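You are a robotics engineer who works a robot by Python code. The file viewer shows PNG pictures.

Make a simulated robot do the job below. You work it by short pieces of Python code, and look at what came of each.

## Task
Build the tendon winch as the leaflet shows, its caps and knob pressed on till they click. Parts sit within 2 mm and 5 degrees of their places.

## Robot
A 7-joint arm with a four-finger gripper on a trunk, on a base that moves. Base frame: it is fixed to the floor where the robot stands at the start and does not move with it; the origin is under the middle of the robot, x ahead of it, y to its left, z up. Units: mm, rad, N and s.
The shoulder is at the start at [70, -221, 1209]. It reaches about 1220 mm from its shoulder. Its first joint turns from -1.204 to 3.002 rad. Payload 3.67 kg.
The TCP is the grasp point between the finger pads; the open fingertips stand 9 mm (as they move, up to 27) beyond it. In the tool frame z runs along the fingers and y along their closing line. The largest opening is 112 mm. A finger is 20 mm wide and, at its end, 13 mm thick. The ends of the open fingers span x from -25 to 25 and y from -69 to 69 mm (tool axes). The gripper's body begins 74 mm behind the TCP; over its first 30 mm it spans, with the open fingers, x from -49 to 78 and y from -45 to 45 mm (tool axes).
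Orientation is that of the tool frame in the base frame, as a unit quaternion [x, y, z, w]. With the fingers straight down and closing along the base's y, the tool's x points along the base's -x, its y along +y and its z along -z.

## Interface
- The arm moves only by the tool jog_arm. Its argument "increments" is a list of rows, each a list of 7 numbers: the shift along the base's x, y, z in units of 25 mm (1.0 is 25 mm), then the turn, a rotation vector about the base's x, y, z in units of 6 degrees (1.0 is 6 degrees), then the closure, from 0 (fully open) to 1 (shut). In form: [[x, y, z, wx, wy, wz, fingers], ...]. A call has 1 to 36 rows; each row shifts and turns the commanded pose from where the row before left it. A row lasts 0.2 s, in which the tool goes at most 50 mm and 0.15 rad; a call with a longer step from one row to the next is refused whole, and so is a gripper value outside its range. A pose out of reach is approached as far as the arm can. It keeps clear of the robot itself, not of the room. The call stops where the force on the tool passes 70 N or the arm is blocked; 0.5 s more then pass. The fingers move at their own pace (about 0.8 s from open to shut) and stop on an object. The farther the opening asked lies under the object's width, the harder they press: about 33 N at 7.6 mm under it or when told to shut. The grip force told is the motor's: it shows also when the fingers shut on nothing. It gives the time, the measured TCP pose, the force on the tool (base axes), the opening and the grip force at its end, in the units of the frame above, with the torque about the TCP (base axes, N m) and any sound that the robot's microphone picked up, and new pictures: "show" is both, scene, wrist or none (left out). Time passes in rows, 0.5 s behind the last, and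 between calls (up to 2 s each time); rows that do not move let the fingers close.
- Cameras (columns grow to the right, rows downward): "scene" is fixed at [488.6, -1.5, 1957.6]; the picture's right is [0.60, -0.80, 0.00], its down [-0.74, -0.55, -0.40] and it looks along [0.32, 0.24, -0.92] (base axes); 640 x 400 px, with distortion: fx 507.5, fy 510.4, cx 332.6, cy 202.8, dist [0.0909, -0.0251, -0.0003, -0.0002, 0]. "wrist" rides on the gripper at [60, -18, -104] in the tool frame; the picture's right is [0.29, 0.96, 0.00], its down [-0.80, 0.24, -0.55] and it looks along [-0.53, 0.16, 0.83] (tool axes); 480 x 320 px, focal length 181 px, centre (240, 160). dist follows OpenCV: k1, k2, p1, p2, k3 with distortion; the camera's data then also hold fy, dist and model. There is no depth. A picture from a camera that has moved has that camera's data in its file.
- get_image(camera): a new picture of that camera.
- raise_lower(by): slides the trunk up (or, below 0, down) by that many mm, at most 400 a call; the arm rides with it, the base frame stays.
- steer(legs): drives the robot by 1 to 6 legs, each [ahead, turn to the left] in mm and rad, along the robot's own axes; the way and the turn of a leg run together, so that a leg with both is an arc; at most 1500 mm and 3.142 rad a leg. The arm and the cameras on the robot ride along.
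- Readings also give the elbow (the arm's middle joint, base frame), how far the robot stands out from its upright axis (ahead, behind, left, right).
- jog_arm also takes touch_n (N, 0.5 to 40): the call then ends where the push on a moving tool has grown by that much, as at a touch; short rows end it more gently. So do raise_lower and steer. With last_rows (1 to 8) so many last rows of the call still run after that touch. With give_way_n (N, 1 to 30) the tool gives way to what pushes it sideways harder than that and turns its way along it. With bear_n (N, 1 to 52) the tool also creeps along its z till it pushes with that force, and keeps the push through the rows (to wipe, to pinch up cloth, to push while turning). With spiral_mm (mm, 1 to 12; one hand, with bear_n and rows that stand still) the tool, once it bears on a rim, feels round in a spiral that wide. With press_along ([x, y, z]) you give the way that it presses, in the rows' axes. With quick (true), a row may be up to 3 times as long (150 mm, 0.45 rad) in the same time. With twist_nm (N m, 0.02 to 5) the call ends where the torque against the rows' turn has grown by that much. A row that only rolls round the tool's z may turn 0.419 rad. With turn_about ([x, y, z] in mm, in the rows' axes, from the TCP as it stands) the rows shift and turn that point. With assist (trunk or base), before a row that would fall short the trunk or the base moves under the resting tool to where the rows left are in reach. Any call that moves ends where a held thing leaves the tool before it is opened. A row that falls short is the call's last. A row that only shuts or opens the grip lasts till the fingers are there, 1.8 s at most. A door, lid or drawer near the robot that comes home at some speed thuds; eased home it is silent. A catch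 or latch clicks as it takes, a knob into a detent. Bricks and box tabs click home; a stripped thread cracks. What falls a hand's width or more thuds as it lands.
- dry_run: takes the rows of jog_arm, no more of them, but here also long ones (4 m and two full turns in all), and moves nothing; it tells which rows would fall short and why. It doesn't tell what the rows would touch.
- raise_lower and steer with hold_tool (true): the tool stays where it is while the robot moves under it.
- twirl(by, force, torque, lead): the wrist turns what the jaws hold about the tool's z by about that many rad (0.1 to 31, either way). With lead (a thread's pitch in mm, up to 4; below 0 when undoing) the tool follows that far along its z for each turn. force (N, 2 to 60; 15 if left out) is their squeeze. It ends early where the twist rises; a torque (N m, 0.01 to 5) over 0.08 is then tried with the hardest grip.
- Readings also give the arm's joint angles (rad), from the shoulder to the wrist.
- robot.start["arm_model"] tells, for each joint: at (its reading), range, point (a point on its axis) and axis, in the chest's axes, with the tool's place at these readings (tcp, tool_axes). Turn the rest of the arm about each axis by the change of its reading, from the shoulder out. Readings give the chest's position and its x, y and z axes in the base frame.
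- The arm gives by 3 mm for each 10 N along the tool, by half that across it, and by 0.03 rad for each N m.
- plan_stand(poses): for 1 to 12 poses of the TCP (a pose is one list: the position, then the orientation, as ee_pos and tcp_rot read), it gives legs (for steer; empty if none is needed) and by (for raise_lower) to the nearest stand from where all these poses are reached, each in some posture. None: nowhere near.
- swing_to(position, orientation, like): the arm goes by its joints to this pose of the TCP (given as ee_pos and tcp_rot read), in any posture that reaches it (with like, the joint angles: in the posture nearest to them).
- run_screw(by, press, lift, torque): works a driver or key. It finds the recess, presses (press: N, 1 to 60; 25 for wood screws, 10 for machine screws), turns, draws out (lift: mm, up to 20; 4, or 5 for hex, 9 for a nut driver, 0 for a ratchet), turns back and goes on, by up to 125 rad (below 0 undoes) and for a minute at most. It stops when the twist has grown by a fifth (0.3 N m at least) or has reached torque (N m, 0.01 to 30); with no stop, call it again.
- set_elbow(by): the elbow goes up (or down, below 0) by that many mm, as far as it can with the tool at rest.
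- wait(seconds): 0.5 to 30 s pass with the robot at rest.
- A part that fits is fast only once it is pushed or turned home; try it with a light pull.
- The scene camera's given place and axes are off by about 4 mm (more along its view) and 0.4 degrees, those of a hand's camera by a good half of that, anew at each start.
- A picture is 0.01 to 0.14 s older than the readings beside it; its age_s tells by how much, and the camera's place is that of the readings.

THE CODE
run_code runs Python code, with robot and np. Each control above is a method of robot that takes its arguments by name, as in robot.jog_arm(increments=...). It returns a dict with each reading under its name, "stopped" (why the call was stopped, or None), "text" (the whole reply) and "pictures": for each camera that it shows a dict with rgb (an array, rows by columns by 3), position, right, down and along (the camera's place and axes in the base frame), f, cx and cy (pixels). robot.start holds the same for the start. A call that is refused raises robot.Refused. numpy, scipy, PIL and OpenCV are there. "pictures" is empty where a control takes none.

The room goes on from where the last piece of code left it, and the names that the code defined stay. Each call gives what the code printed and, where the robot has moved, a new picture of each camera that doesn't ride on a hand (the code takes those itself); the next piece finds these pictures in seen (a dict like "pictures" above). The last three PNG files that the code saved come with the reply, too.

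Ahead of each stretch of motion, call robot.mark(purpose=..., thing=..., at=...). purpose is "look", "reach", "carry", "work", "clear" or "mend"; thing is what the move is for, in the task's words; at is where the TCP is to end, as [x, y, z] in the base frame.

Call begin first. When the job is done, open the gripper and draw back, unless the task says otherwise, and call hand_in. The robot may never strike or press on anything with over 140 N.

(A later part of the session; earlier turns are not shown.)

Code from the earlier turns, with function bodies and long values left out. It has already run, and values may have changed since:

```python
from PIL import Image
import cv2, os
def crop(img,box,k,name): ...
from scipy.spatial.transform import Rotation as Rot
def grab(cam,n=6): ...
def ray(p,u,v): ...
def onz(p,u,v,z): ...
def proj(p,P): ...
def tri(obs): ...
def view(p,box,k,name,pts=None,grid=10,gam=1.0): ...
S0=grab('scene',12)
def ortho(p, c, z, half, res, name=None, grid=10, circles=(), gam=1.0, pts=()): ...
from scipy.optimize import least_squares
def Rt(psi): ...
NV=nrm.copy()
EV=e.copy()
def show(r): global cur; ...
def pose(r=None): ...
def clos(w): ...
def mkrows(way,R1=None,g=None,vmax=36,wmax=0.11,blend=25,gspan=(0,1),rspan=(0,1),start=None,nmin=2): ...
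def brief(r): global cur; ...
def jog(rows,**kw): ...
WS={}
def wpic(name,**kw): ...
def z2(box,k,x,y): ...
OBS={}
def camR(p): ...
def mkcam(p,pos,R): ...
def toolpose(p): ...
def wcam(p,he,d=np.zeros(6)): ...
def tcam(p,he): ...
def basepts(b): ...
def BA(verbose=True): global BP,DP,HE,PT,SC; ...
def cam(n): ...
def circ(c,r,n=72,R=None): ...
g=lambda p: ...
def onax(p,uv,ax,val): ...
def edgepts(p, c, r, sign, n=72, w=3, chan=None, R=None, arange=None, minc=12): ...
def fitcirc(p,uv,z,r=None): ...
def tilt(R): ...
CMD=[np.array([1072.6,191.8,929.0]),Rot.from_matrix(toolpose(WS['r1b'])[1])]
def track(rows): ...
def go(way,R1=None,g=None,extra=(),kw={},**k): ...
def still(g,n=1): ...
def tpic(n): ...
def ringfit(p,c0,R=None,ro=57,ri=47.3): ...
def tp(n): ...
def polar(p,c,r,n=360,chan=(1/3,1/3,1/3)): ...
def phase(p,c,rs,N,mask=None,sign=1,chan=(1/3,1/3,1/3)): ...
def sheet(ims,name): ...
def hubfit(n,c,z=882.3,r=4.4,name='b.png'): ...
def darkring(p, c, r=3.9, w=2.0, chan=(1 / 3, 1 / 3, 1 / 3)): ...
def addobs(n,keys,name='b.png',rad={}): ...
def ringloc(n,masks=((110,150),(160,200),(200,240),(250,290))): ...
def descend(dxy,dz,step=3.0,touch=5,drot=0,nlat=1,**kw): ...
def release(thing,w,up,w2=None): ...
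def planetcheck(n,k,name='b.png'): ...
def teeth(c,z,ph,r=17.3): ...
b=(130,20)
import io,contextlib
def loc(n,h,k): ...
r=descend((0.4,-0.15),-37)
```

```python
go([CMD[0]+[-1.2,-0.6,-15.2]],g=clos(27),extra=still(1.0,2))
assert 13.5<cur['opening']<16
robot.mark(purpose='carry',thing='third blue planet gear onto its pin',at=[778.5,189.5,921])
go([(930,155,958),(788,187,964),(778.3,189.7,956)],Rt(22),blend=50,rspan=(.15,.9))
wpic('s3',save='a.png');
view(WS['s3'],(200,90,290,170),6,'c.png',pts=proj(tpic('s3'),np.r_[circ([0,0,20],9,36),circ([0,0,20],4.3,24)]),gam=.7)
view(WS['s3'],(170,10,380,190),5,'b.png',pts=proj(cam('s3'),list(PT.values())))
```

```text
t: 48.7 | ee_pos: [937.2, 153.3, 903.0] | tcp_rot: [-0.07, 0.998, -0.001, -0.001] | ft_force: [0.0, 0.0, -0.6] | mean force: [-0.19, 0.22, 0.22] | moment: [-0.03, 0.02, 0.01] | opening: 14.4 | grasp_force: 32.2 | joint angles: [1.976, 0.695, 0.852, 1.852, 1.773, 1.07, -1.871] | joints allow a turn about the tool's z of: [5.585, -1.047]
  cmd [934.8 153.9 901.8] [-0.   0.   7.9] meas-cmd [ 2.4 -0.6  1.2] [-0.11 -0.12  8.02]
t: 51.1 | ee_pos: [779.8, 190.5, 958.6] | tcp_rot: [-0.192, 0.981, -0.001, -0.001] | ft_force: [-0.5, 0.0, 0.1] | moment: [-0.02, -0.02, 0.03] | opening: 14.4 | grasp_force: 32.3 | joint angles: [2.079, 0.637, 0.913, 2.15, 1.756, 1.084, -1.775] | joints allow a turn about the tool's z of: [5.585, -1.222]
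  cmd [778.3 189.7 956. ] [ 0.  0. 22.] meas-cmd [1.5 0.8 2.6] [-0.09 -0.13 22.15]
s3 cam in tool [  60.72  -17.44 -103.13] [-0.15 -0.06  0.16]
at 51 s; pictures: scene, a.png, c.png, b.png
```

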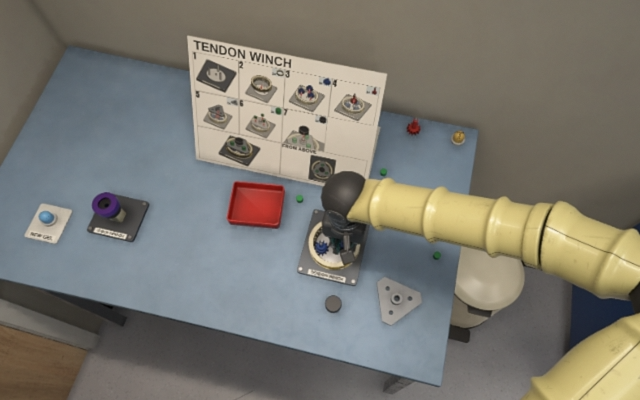

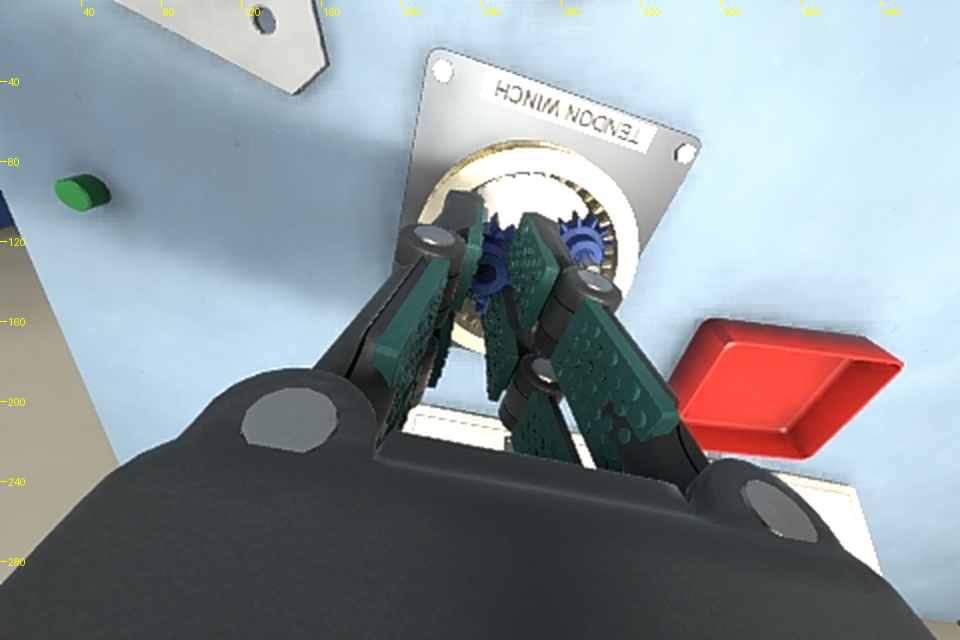

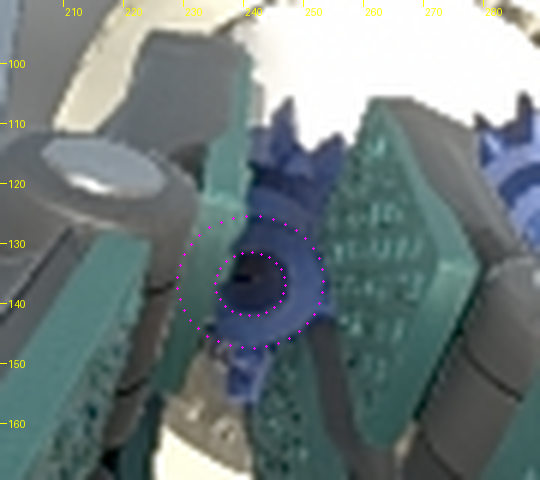

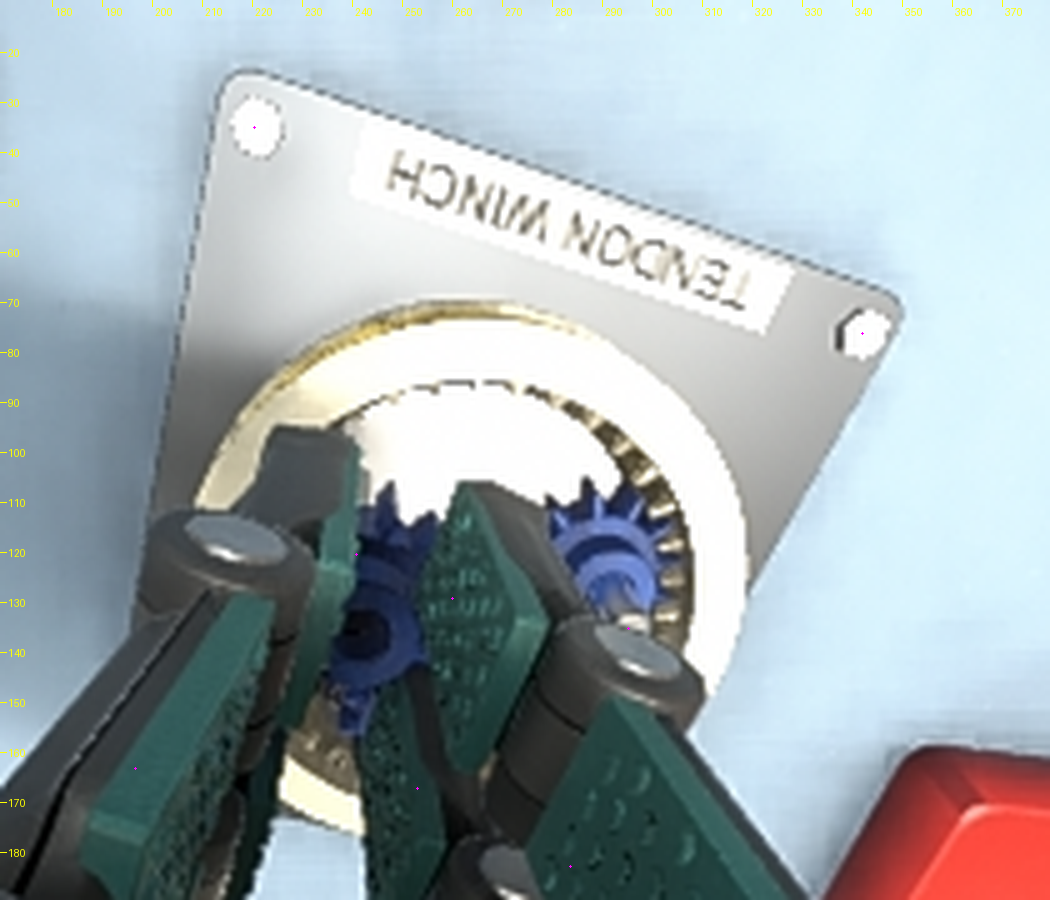

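```python
b=(170,10)
OBS['s3']=dict(bNR=z2(b,5,257,127),bNL=z2(b,5,866,334))
d=loc('s3',43.7,'pinR'); ringloc('s3',((120,150),(150,180)))
```

```text
tool [779.39 190.27 958.47] [-0.12 -0.02 21.95] tool-cmd [1.09 0.57 2.47] bottom [779.3  190.25 914.77] to target [-0.96 -0.58 -6.24] dp [ 0.19 -0.16 -0.12 -0.02 -0.03  0.02] he [-2.22 -0.69  2.67  0.01 -0.08 -0.02]
resid [[-0.0, 0.0], [-0.1, -0.1]]
ring (array([782.61, 218.91,  47.3 ]), 35, 0.14) [(7.6, 22.7), (7.4, 33.8)]
at 51 s; pictures: none, as the robot has not moved
```

```python
r=descend((-0.95,-0.55),-37.5)
wpic('s4',save='a.png');
if not r['stopped']:
    release('third blue planet gear',26,26,50)
    wpic('s5',save='b.png'); ringloc('s5'); ortho(cam('s5'),BP[:2],883,60,.12,'c.png',gam=.7)
```

```text
t: 54.6 | ee_pos: [778.4, 188.9, 920.2] | tcp_rot: [-0.192, 0.981, -0.002, -0.001] | ft_force: [0.4, -1.4, 0.9] | moment: [-0.04, -0.01, -0.02] | opening: 14.4 | grasp_force: 32.6 | joint angles: [2.021, 0.623, 0.89, 2.145, 1.686, 1.051, -1.742] | joints allow a turn about the tool's z of: [5.585, -1.222] | stopped in row 13: the force on the tool changed by as much as was asked; the commanded pose now lies on the row's line, as far along as the tool got
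  cmd [777.3 189.1 920.2] [ 0.  0. 22.]
s4 cam in tool [  58.64  -17.21 -103.18] [-0.13 -0.2   0.09]
at 55 s; pictures: scene, a.png
```

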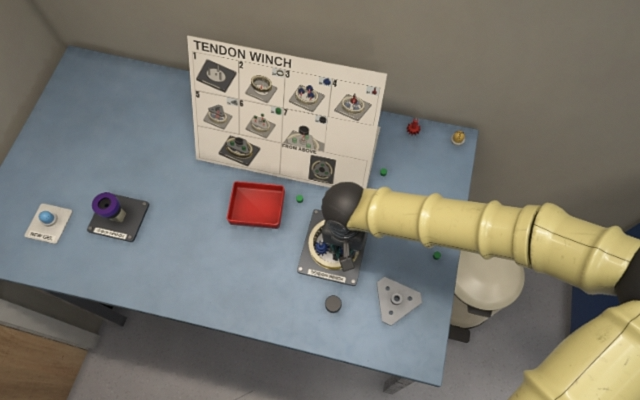

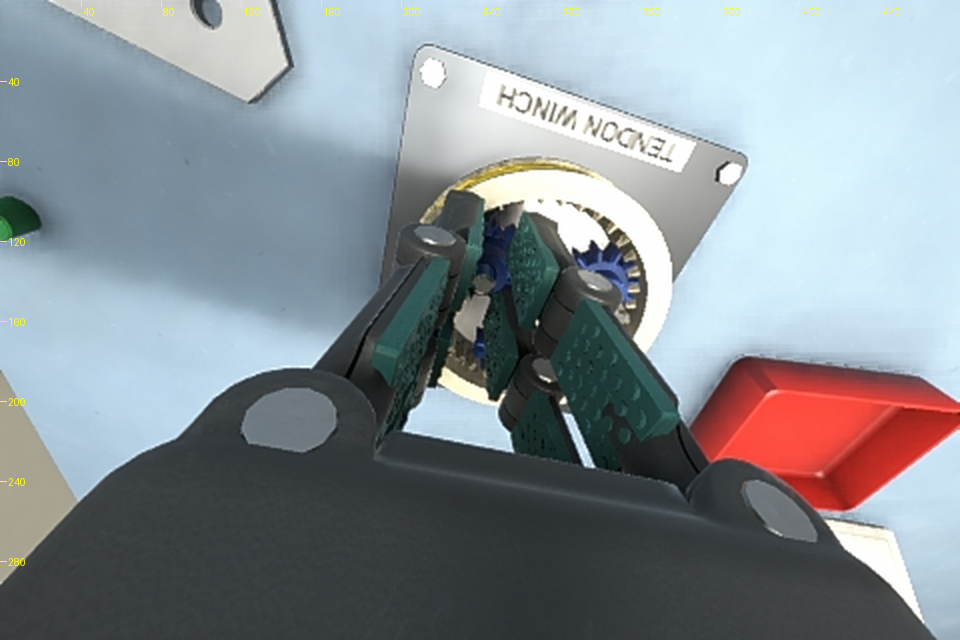

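```python
CMD[0]=np.array([778.3,189.4,920.2])
release('third blue planet gear',26,28,70)
wpic('s5',save='b.png'); ringloc('s5'); ortho(cam('s5'),BP[:2],883,60,.12,'c.png',gam=.7)
view(S0,(398,108,430,140),25,'a.png',gam=.7,grid=5)
```

```text
t: 56.0 | ee_pos: [777.3, 189.2, 947.5] | tcp_rot: [-0.192, 0.981, -0.002, -0.002] | ft_force: [-0.3, 0.7, 0.2] | moment: [0.01, 0.0, -0.04] | opening: 69.9 | grasp_force: 0.0 | joint angles: [2.059, 0.637, 0.909, 2.154, 1.731, 1.079, -1.761] | joints allow a turn about the tool's z of: [5.585, -1.222]
s5 cam in tool [  60.58  -18.52 -104.96] [-0.18 -0.2   0.04]
ring (array([782.21, 218.92,  47.57]), 56, 0.15) [(5.9, 1.7), (7.5, 23.6), (4.2, 5.8), (6.1, 14.0)]
at 56 s; pictures: scene, b.png, c.png, a.png
```

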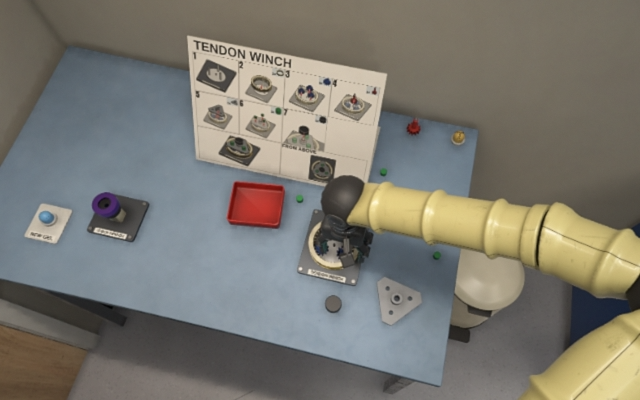

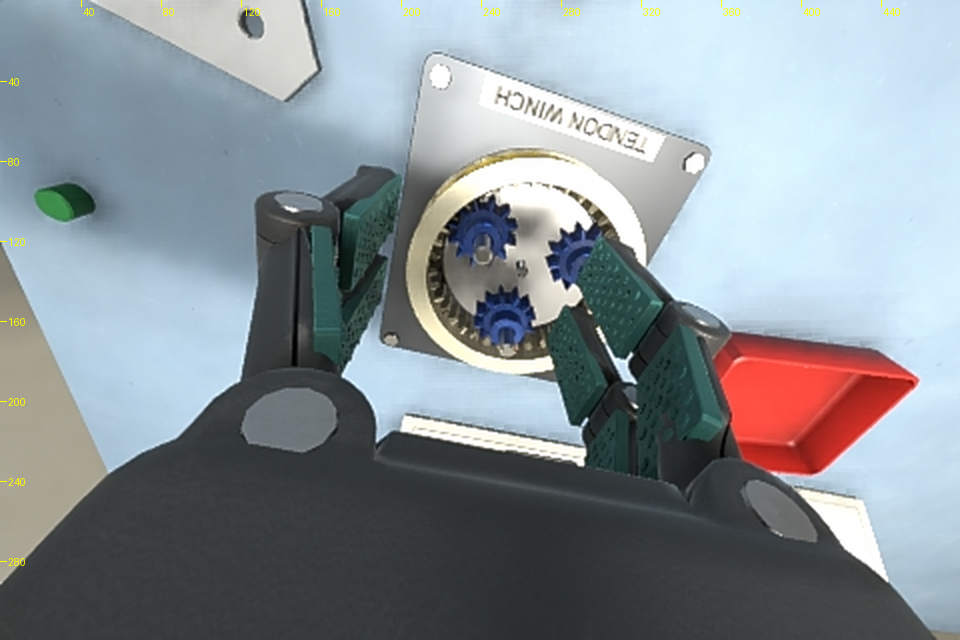

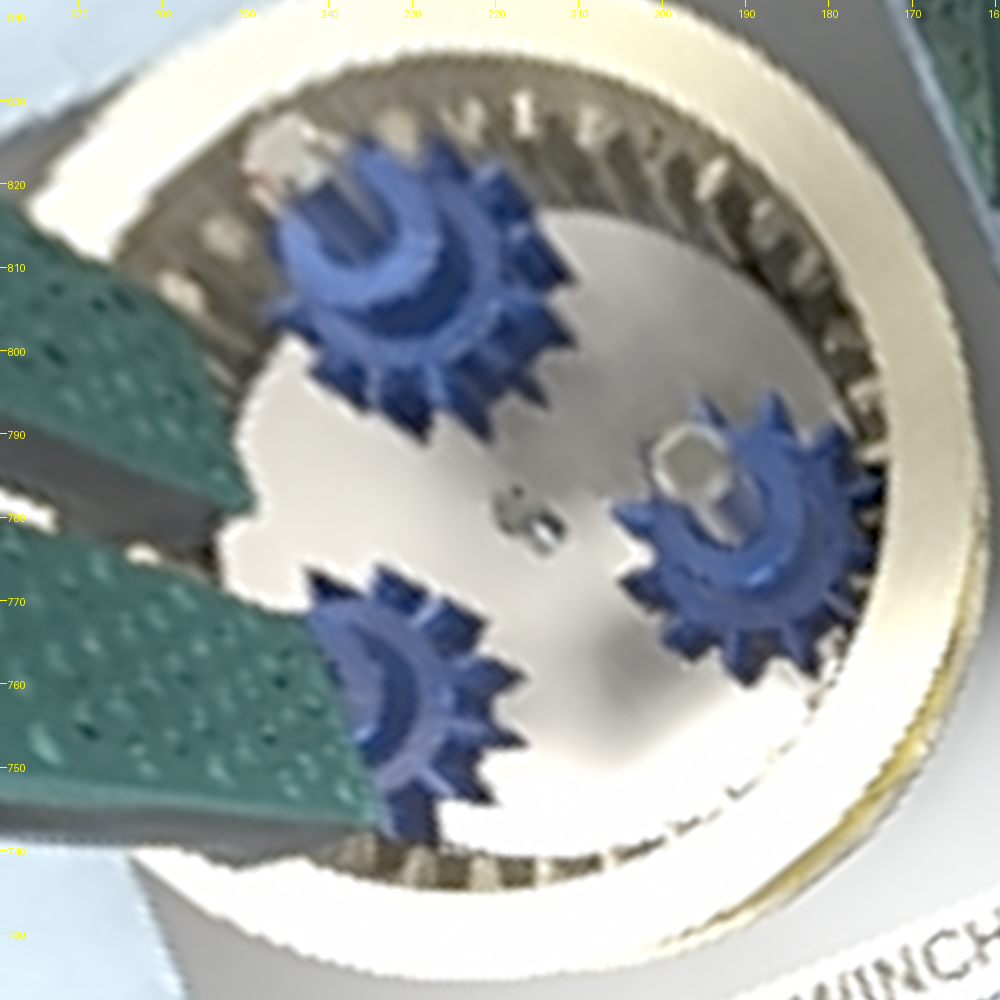

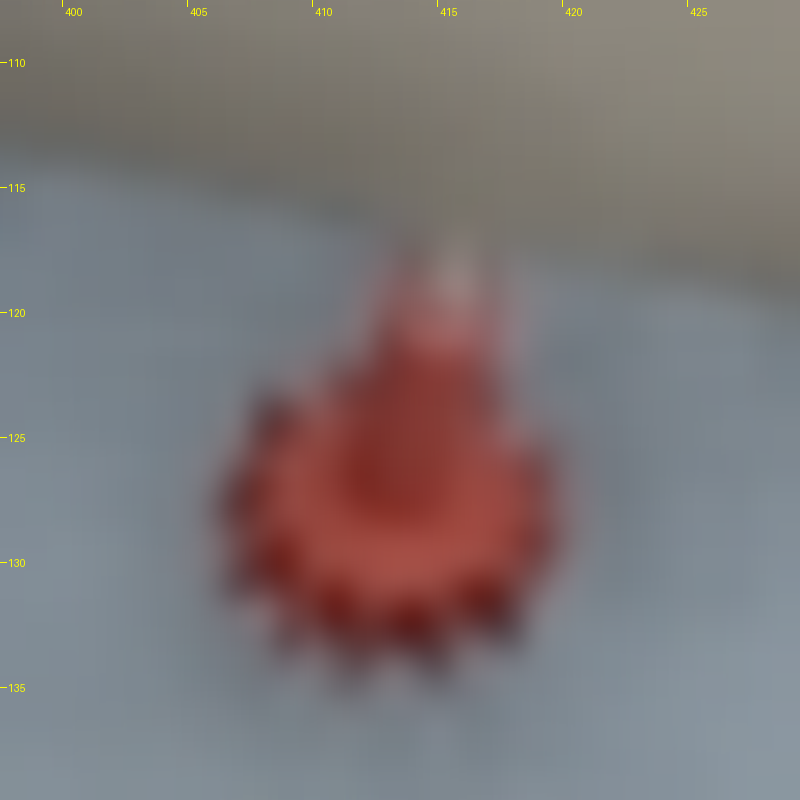

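```python
addobs('s5',['bNR','bNL','bFR'],name='/tmp/v/x.jpg'); loc('s5',0,'pinR')
pts=[]
for k,ph in(('pinF',17),('pinL',18.5),('pinR',19.5)):
    c=PT[k]; pts+=[circ([*c[:2],893.3],9,24),teeth(c,870,ph)]
view(WS['s5'],(218,90,308,180),12,'a.png',pts=proj(cam('s5'),np.vstack(pts)),gam=.7)
sun=onz(SC,413.3,127.3,872.3); print(sun,sun@NV,sun@EV)
for z in(895,900,905,910,915,920):print(z,proj(SC,[*sun[:2],z]))
for u,v in((523,265),(572,277)): print('skirting foot',onz(SC,u,v,0)@NV)
print('leaflet e',onz(cam('q1'),404,162,859)@EV,onz(cam('q1'),404,162,859)@NV)
view(WS['q1'],(90,80,170,140),10,'b.png',gam=.6)
view(S0,(510,235,590,295),10,'c.png',gam=.6)
```

```text
bNR [219.56, 37.94] [-0.3, -0.5, 7.9]
bNL [346.99, 81.32] [-0.4, 0.2, 10.0]
bFR [195.22, 169.47] [-0.2, -0.2, 7.4]
tool [777.26 188.98 948.26] [-0.08 -0.05 22.06] tool-cmd [-1.04 -0.42  0.06] bottom [777.26 188.98 948.26] to target [  1.1    0.68 -39.76] dp [ 0.21  0.2  -0.22  0.01 -0.04  0.01] he [-2.24 -0.64  2.72  0.03 -0.09 -0.02]
resid [[0.2, 0.2], [-0.1, -0.2], [-0.1, -0.0]]
[1145.42329246  241.37425722  872.3       ] 1145.334254600125 -241.79639410163412
895 [[414.65231677 122.30772385]]
900 [[414.95659576 121.18493143]]
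905 [[415.26324985 120.05355888]]
910 [[415.57230755 118.91350472]]
915 [[415.88379785 117.76466583]]
920 [[416.19775022 116.60693741]]
skirting foot 1174.8082483785904
skirting foot 1168.540221525848
leaflet e -155.82198268397337 947.4907886175976
at 56 s; pictures: a.png, b.png, c.png
```

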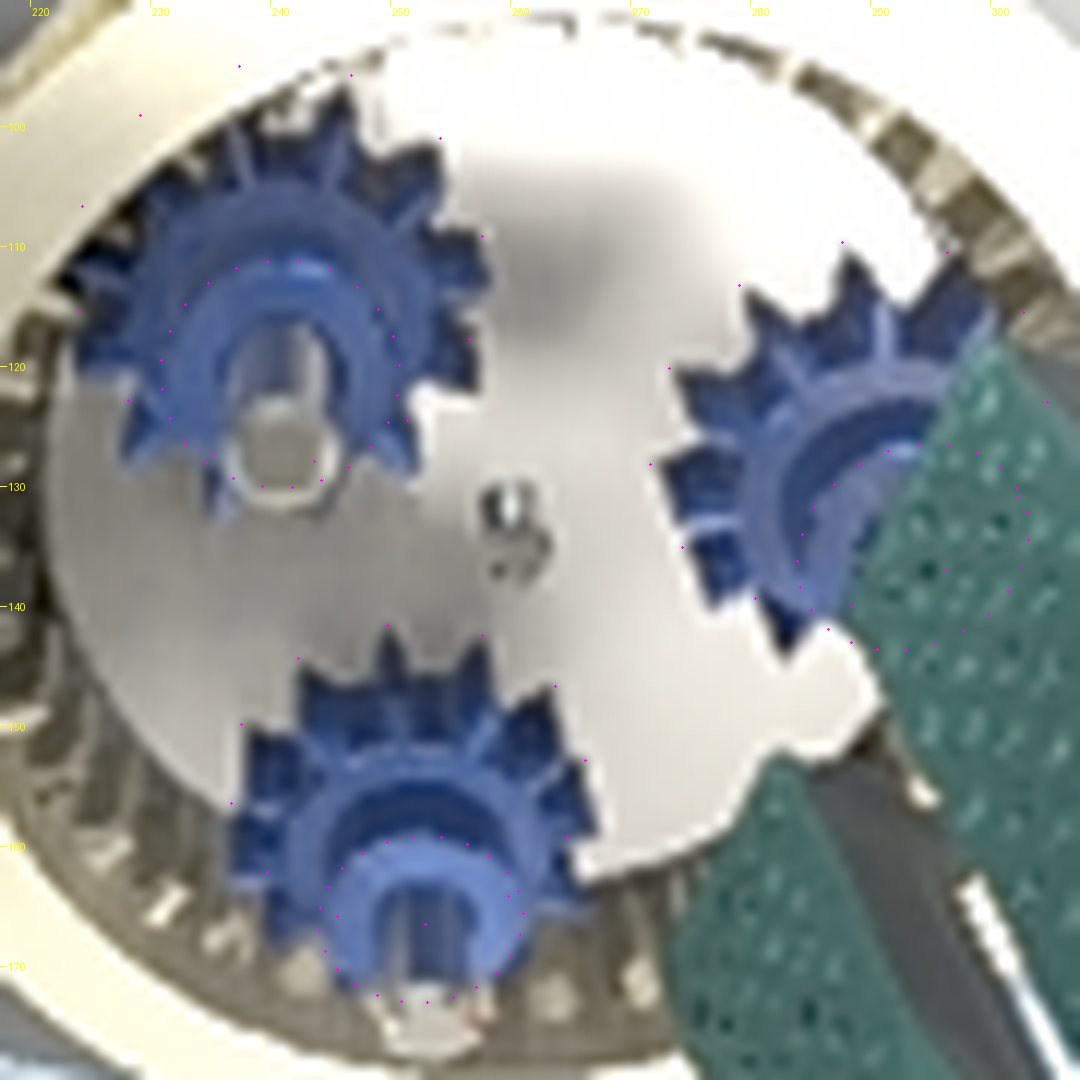

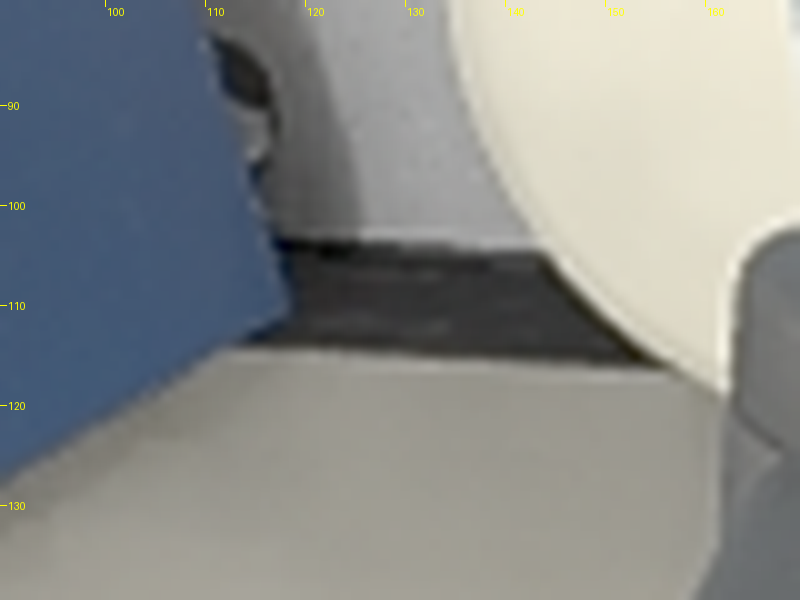

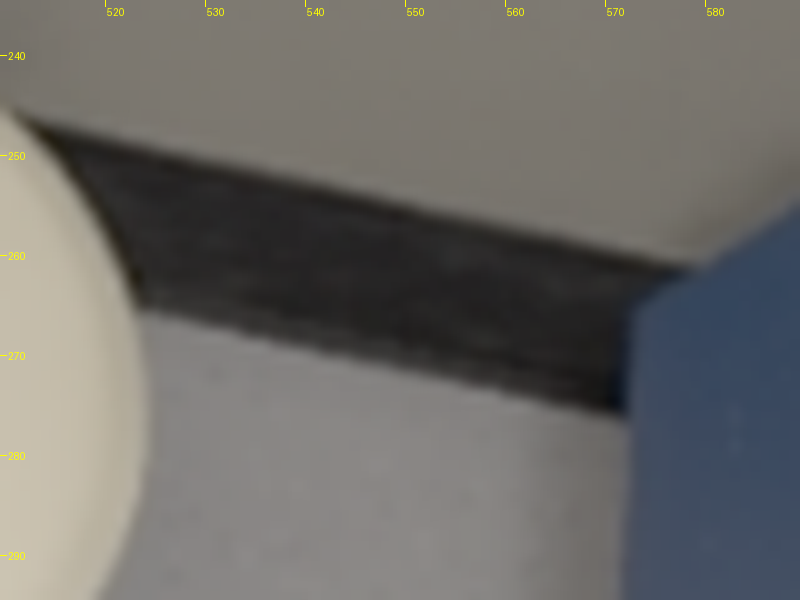

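```python
# table's back edge direction
bk=[onz(SC,477.5,129.5,859),onz(SC,382,110.5,859),onz(SC,67,46.5,859),onz(cam('r1b'),210,209.7,859),onz(cam('r1b'),400,182,859),onz(cam('r2'),400,197,859)]
for X in bk: print(X.round(1),(X@NV).round(1),(X@EV).round(1))
for z in (0,):
    print('foot',[ ((onz(p,*uv,z)@NV).round(),(onz(p,*uv,z)@EV).round()) for p,uv in((SC,(545,270.3)),(cam('q1'),(130,104)))])
for z in (60,80,100,120):
    print(z,[ ((onz(p,*uv,z)@NV).round(),(onz(p,*uv,z)@EV).round()) for p,uv in((SC,(545,253.7)),(cam('q1'),(130,115)))])
view(S0,(0,0,200,120),5,'a.png',gam=.7,grid=20)
view(WS['r2'],(330,130,480,230),6,'b.png',gam=.7,grid=20)
```

```text
[1241.9  112.   859. ] 1181.3 -399.1
[1147.9  335.7  859. ] 1185.7 -156.5
[ 810.2 1116.8  859. ] 1192.3 694.5
[1214.2  173.9  859. ] 1181.0 -331.3
[1122.7  398.7  859. ] 1188.1 -88.8
[1129.7  384.6  859. ] 1188.8 -104.4
foot [(np.float64(1172.0), np.float64(-881.0)), (np.float64(1173.0), np.float64(-940.0))]
60 [(np.float64(1216.0), np.float64(-857.0)), (np.float64(1214.0), np.float64(-922.0))]
80 [(np.float64(1208.0), np.float64(-850.0)), (np.float64(1207.0), np.float64(-910.0))]
100 [(np.float64(1200.0), np.float64(-843.0)), (np.float64(1199.0), np.float64(-898.0))]
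120 [(np.float64(1192.0), np.float64(-836.0)), (np.float64(1191.0), np.float64(-886.0))]
at 56 s; pictures: a.png, b.png
```

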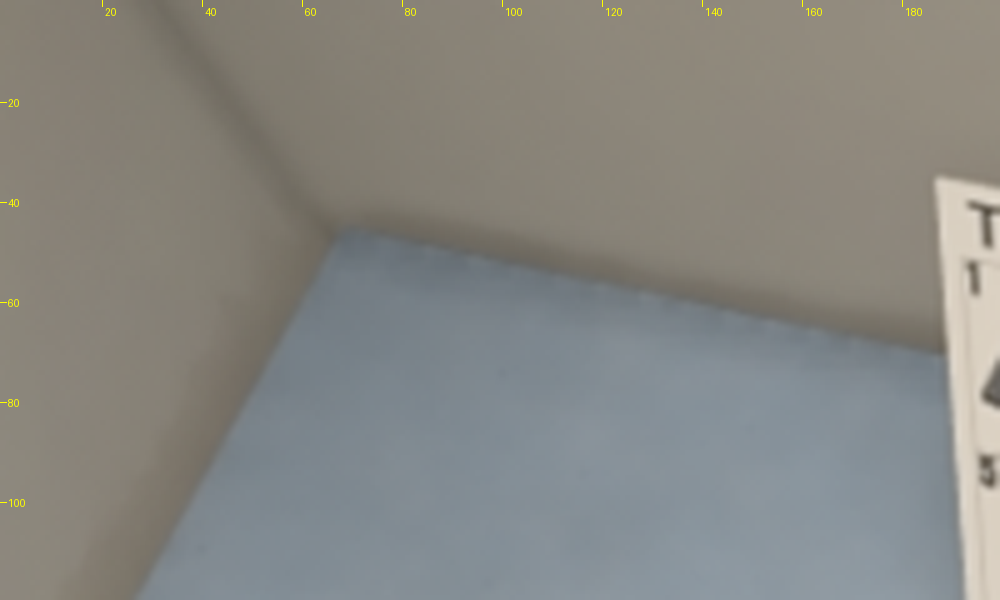

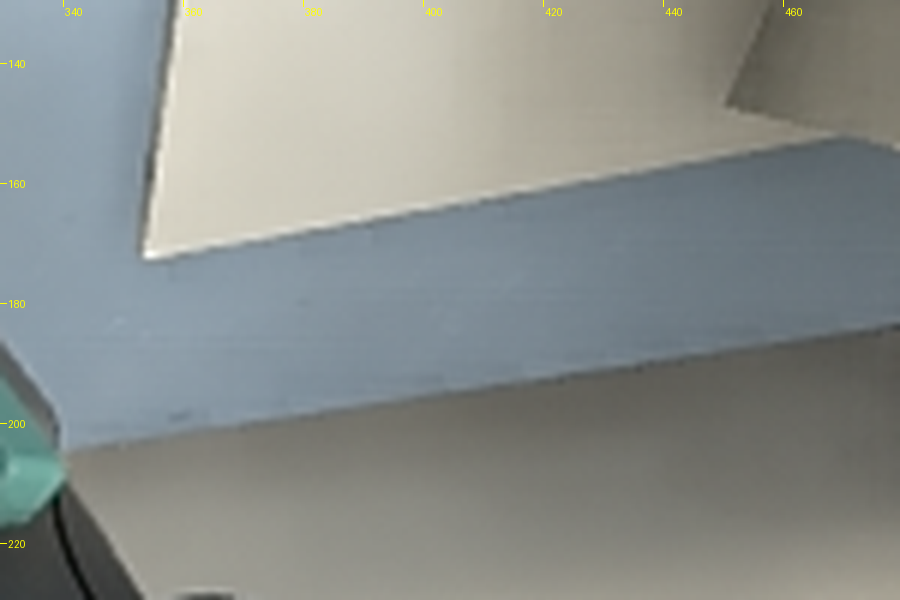

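```python
th=np.radians(22.95); BN=np.array([np.cos(th),np.sin(th),0]); BE=np.array([-BN[1],BN[0],0])
print('sun',sun@BN,sun@BE,'edge',[round(X@BN,1) for X in bk])
def wall(p,n,e0=-800,e1=-380,z0=450,z1=900,res=1.5):
    E,Z=np.meshgrid(np.arange(e1,e0,-res),np.arange(z1,z0,-res))
    X=n*BN+E.reshape(-1,1)*BE+Z.reshape(-1,1)*np.array([0,0,1.])
    uv=proj(p,X).reshape(*E.shape,2).astype(np.float32)
    return cv2.remap(np.asarray(p['rgb'],np.float32),uv[...,0],uv[...,1],cv2.INTER_LINEAR)
def bp(im,s1=2,s2=14):
    g=np.log(im.mean(2)+1); return cv2.GaussianBlur(g,(0,0),s1)-cv2.GaussianBlur(g,(0,0),s2)
ims=[np.clip(128+bp(wall(p,1203))*6000,0,255) for p in (SC,cam('a3'),cam('q1'),cam('r1b'))]
Image.fromarray(np.hstack(ims).astype(np.uint8)).save('a.png')
```

```text
sun 1148.8763677198115 -224.36386218798546 edge [np.float64(1187.2), np.float64(1188.0), np.float64(1181.6), np.float64(1185.9), np.float64(1189.3), np.float64(1190.2)]
at 56 s; pictures: a.png
```

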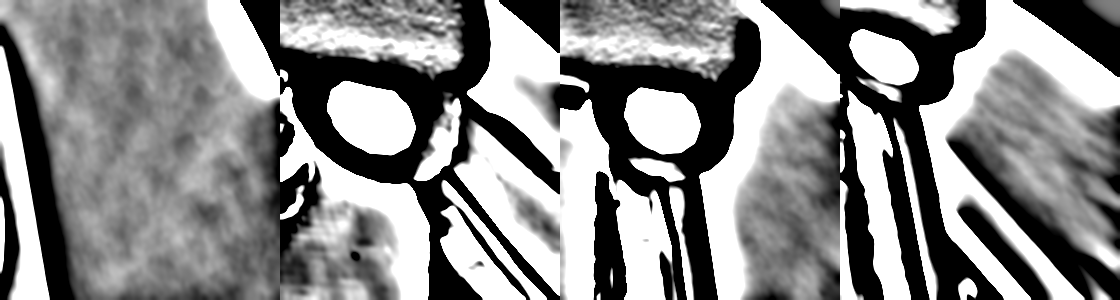

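```python
def wmask(p,scene=False):
    im=cv2.GaussianBlur(np.asarray(p['rgb'],np.float32),(0,0),1); R_,G_,B_=im[...,0],im[...,1],im[...,2]
    m=(R_>70)&(R_>B_*1.06)&(R_<B_*1.4)&(R_>=G_)&(R_<205)
    if scene: m[235:]=0; m[:,:480]=0
    else: m[:,190:]=0
    return cv2.erode(m.astype(np.uint8),np.ones((9,9),np.uint8))
def wl(p,m,n):
    kw=dict(e0=-900,e1=-420,z0=350,z1=1050,res=2)
    g=np.log(wall(p,n,**kw).mean(2)+1); mm=(wall(dict(p,rgb=m),n,**kw)>.99).astype(np.float32)
    f=lambda s:cv2.GaussianBlur(g*mm,(0,0),s)/(cv2.GaussianBlur(mm,(0,0),s)+1e-6)
    return f(2.5)-f(8),cv2.erode(mm,np.ones((29,29),np.uint8))>0
cams={'S':SC,**{k:cam(k) for k in('q1','s1','r1b','r2','p2')}}; ms={k:wmask(p,k=='S') for k,p in cams.items()}
ns=np.arange(1180,1241,5); tab={}
for n in ns:
    W={k:wl(cams[k],ms[k],n) for k in cams}
    for a,b in(('S','q1'),('S','r1b'),('S','r2'),('q1','r1b'),('q1','r2'),('s1','r1b'),('r1b','r2')):
        m=W[a][1]&W[b][1]; tab.setdefault((a,b),[]).append(np.corrcoef(np.clip(W[a][0][m],-.006,.006),np.clip(W[b][0][m],-.006,.006))[0,1] if m.sum()>200 else 0)
    if n==1205: Image.fromarray(np.hstack([np.clip(128+W[k][0]*W[k][1]*15000,0,255) for k in ('S','q1','s1','r1b','r2')]).astype(np.uint8)).save('a.png')
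print(ns)
for k,v in tab.items(): print(k,np.round(v,2))
```

```text
[1180 1185 1190 1195 1200 1205 1210 1215 1220 1225 1230 1235 1240]
('S', 'q1') [0.2  0.21 0.22 0.23 0.22 0.23 0.23 0.23 0.21 0.19 0.16 0.17 0.2 ]
('S', 'r1b') [-0.07  0.04  0.16  0.28  0.35  0.32  0.21  0.15  0.07  0.11  0.17  0.19  0.14]
('S', 'r2') [-0.07 -0.04  0.02  0.11  0.24  0.31  0.3   0.22  0.11  0.03  0.    0.02  0.03]
('q1', 'r1b') [-0.07  0.    0.09  0.18  0.25  0.29  0.32  0.29  0.25  0.23  0.26  0.23  0.17]
('q1', 'r2') [0.18 0.19 0.2  0.2  0.15 0.09 0.05 0.09 0.08 0.07 0.03 0.04 0.04]
('s1', 'r1b') [-0.07 -0.02  0.03  0.07  0.11  0.13  0.14  0.17  0.13  0.07  0.05  0.04  0.04]
('r1b', 'r2') [0.43 0.39 0.36 0.34 0.32 0.29 0.28 0.26 0.29 0.34 0.38 0.41 0.41]
at 56 s; pictures: a.png
```

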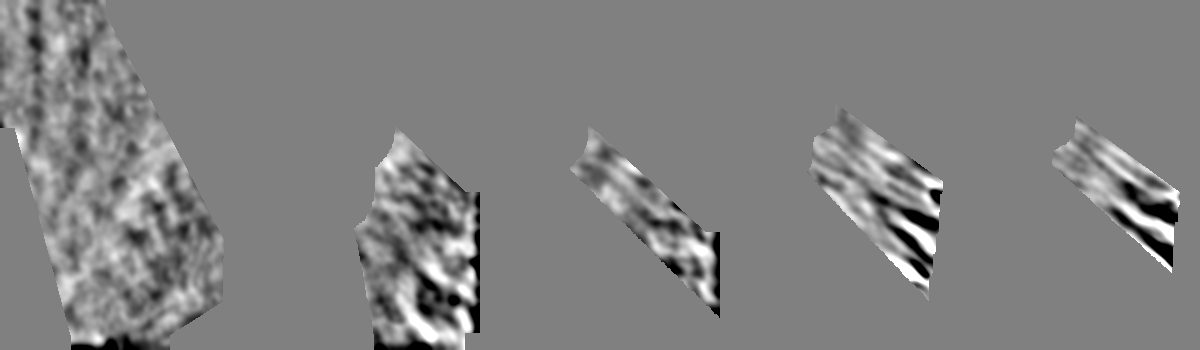

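```python
def ne(n,e,z): return n*BN+e*BE+np.array([0,0,z])
def Rl(psi,back=0,right=0):
    # lean the wrist back (toward the robot) / to the right, in the table's axes
    return Rot.from_rotvec(np.radians(-back*BE+right*BN))*Rt(psi)
print(Rl(23,3).as_matrix()[:,2]@BN, Rl(23,0,3).as_matrix()[:,2]@BE)
robot.mark(purpose='reach',thing='red sun gear',at=[1145,241,922])
go([ne(890,-228,955),ne(1112,-224.4,955)],Rl(23,2.5),g=clos(50),blend=70)
wpic('u1',save='a.png');
view(WS['u1'],(205,115,275,200),12,'b.png',gam=.7,pts=proj(cam('u1'),[[*sun[:2],z] for z in (859,872.3,905,915)]))
```

```text
0.05233595624294384 0.05233595624294384
t: 59.5 | ee_pos: [1111.9, 227.4, 955.6] | tcp_rot: [-0.2, 0.98, 0.003, 0.02] | ft_force: [-0.6, -0.3, -0.1] | moment: [0.01, 0.02, -0.03] | opening: 50.4 | grasp_force: 0.0 | joint angles: [1.868, 0.52, 0.979, 1.318, 1.922, 1.197, -2.459] | joints allow a turn about the tool's z of: [5.934, -0.524]
  cmd [1111.5  227.   955. ] [ 2.3   0.97 23.  ] meas-cmd [0.4 0.4 0.6] [ 2.18  0.79 23.07]
u1 cam in tool [  60.88  -16.78 -102.81] [-0.16 -0.11 -0.02]
at 60 s; pictures: scene, a.png, b.png
```

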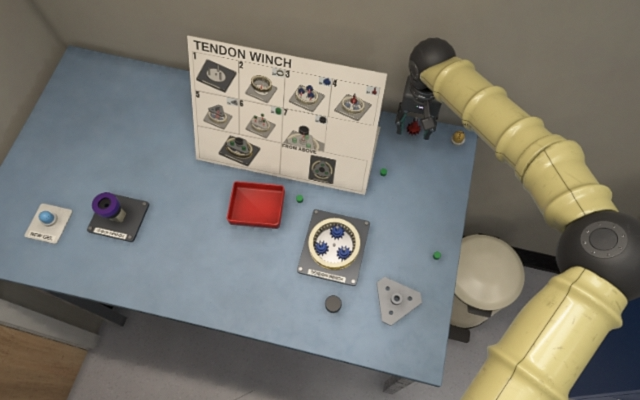

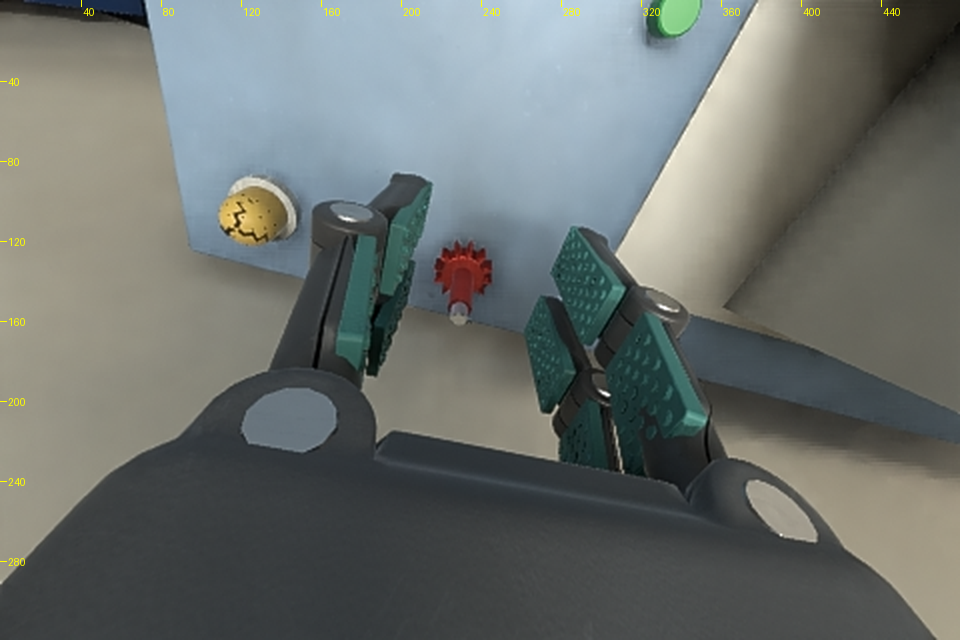

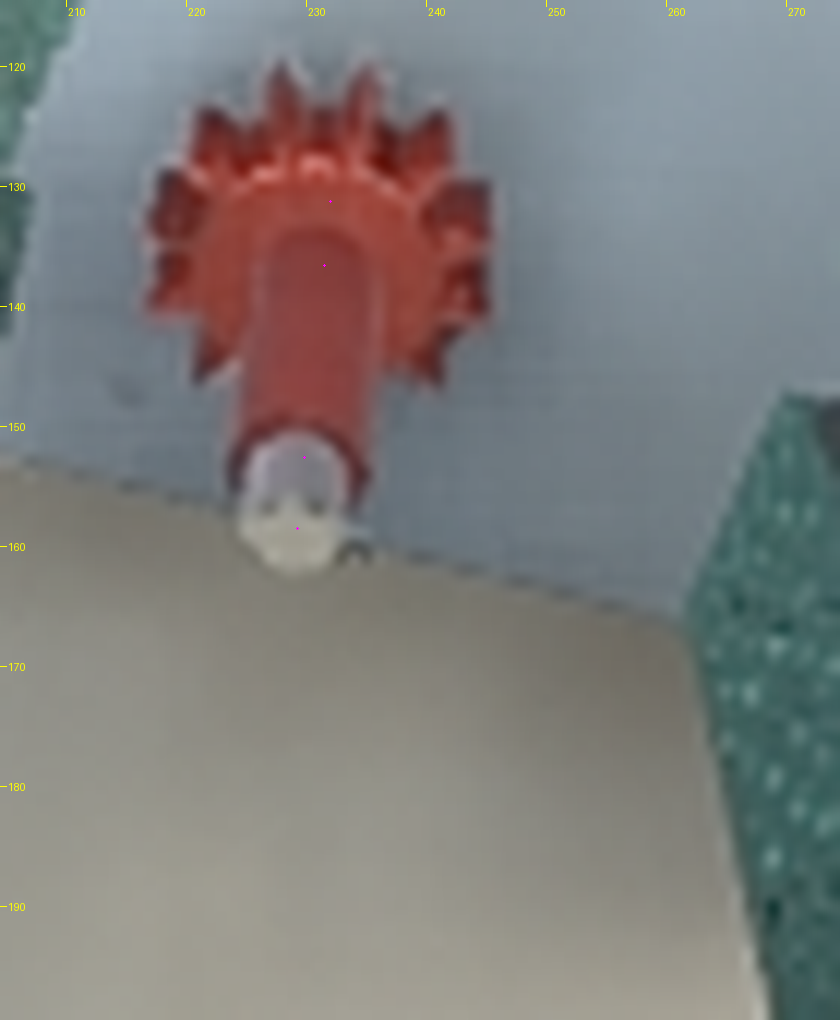

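```python
p=cam('u1'); b=(205,115)
tips=np.array([onz(p,*z2(b,12,*xy),859.3) for xy in((160,170),(205,107),(282,60),(368,64),(445,110),(488,182))])
f=least_squares(lambda x:np.linalg.norm(tips[:,:2]-x,axis=1)-16.9,sun[:2]); c=f.x; print(c,f.fun.round(2),(np.degrees(np.arctan2(tips[:,1]-c[1],tips[:,0]-c[0]))%30).round(1))
sunc=np.array([*c,0])
pts=np.vstack([circ([*c,873],6,24),circ([*c,873],11.5,36),circ([*c,905],6,24),circ([*c,913],4,24)])
view(WS['u1'],(210,115,255,170),16,'b.png',gam=.7,pts=proj(p,pts))
ortho(p,c,905,20,.06,'a.png',grid=5,gam=.7,circles=[(*c,6)])
S2=grab('scene',4); view(S2,(385,25,475,150),8,'c.png',gam=.6)
print(phase(p,[*c,866],(15,16,17),12,chan=(1,0,-1)))
```

```text
[1147.18999643  242.02095761] [ 0.04 -0.47  0.31  0.18 -0.15 -0.16] [21.9 23.2 22.  24.3 24.4 24. ]
(22.9, 4.5)
at 60 s; pictures: b.png, a.png, c.png
```

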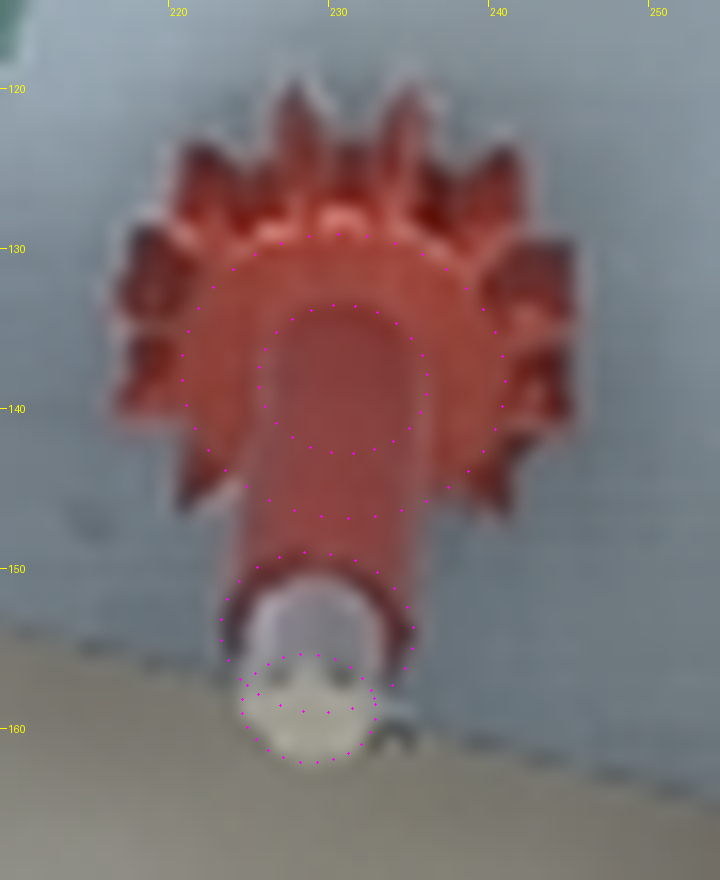

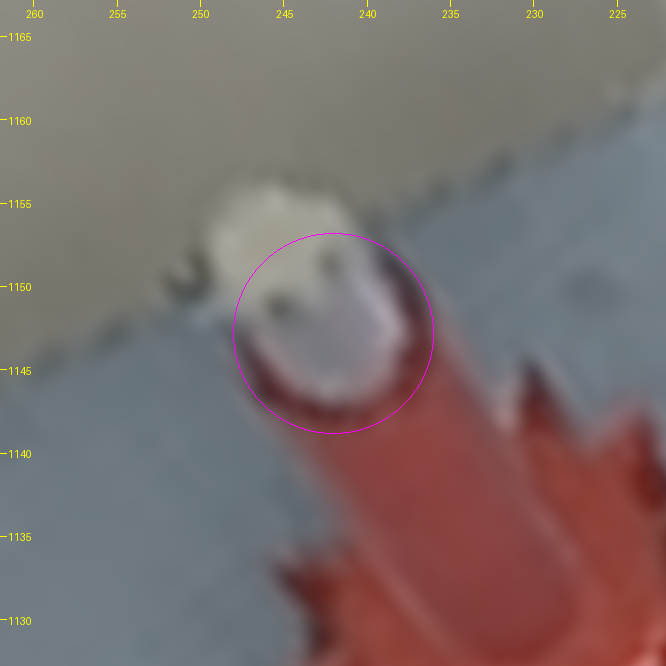

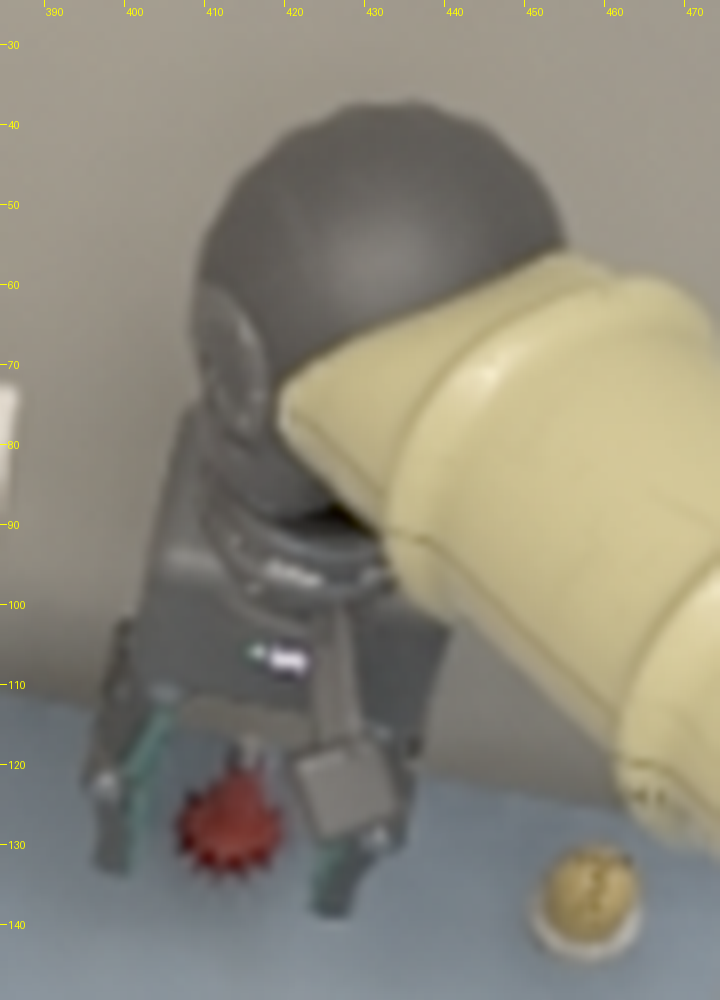

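```python
t,R=tp('u1'); off=t-CMD[0]; print(off)
tgt=sunc-1.6*BN+[0,0,921.5]-off
r=go([tgt],g=clos(28),kw=dict(touch_n=4),nmin=8)
wpic('u2',save='a.png'); p=cam('u2'); c=sunc[:2]
pts=np.vstack([circ([*c,873],6,24),teeth(c,859.3,23.3),circ([*c,905],6,24),circ([*c,913],4,24)])
view(WS['u2'],(210,95,275,160),14,'b.png',gam=.7,pts=proj(p,pts)); t,R=tp('u2');print(t,t+R@[0,0,21.5])
```

```text
[-0.39416684  0.72970713  0.42721153]
t: 62.2 | ee_pos: [1145.2, 241.6, 921.8] | tcp_rot: [-0.199, 0.98, 0.003, 0.022] | ft_force: [0.1, 0.0, -0.8] | moment: [0.0, -0.01, -0.02] | opening: 28.3 | grasp_force: 0.0 | joint angles: [1.791, 0.463, 0.991, 1.173, 1.929, 1.187, -2.527] | joints allow a turn about the tool's z of: [5.934, -0.349]
  cmd [1146.1  240.7  921.1] [ 2.3   0.97 23.  ] meas-cmd [-0.9  0.9  0.7] [ 2.4   0.84 22.96]
u2 cam in tool [  60.34  -17.02 -103.33] [-0.1  -0.08 -0.15]
[1144.62642302  241.87270681  921.8677965 ] [1145.51991415  242.22328936  900.38923124]
at 62 s; pictures: scene, a.png, b.png
```

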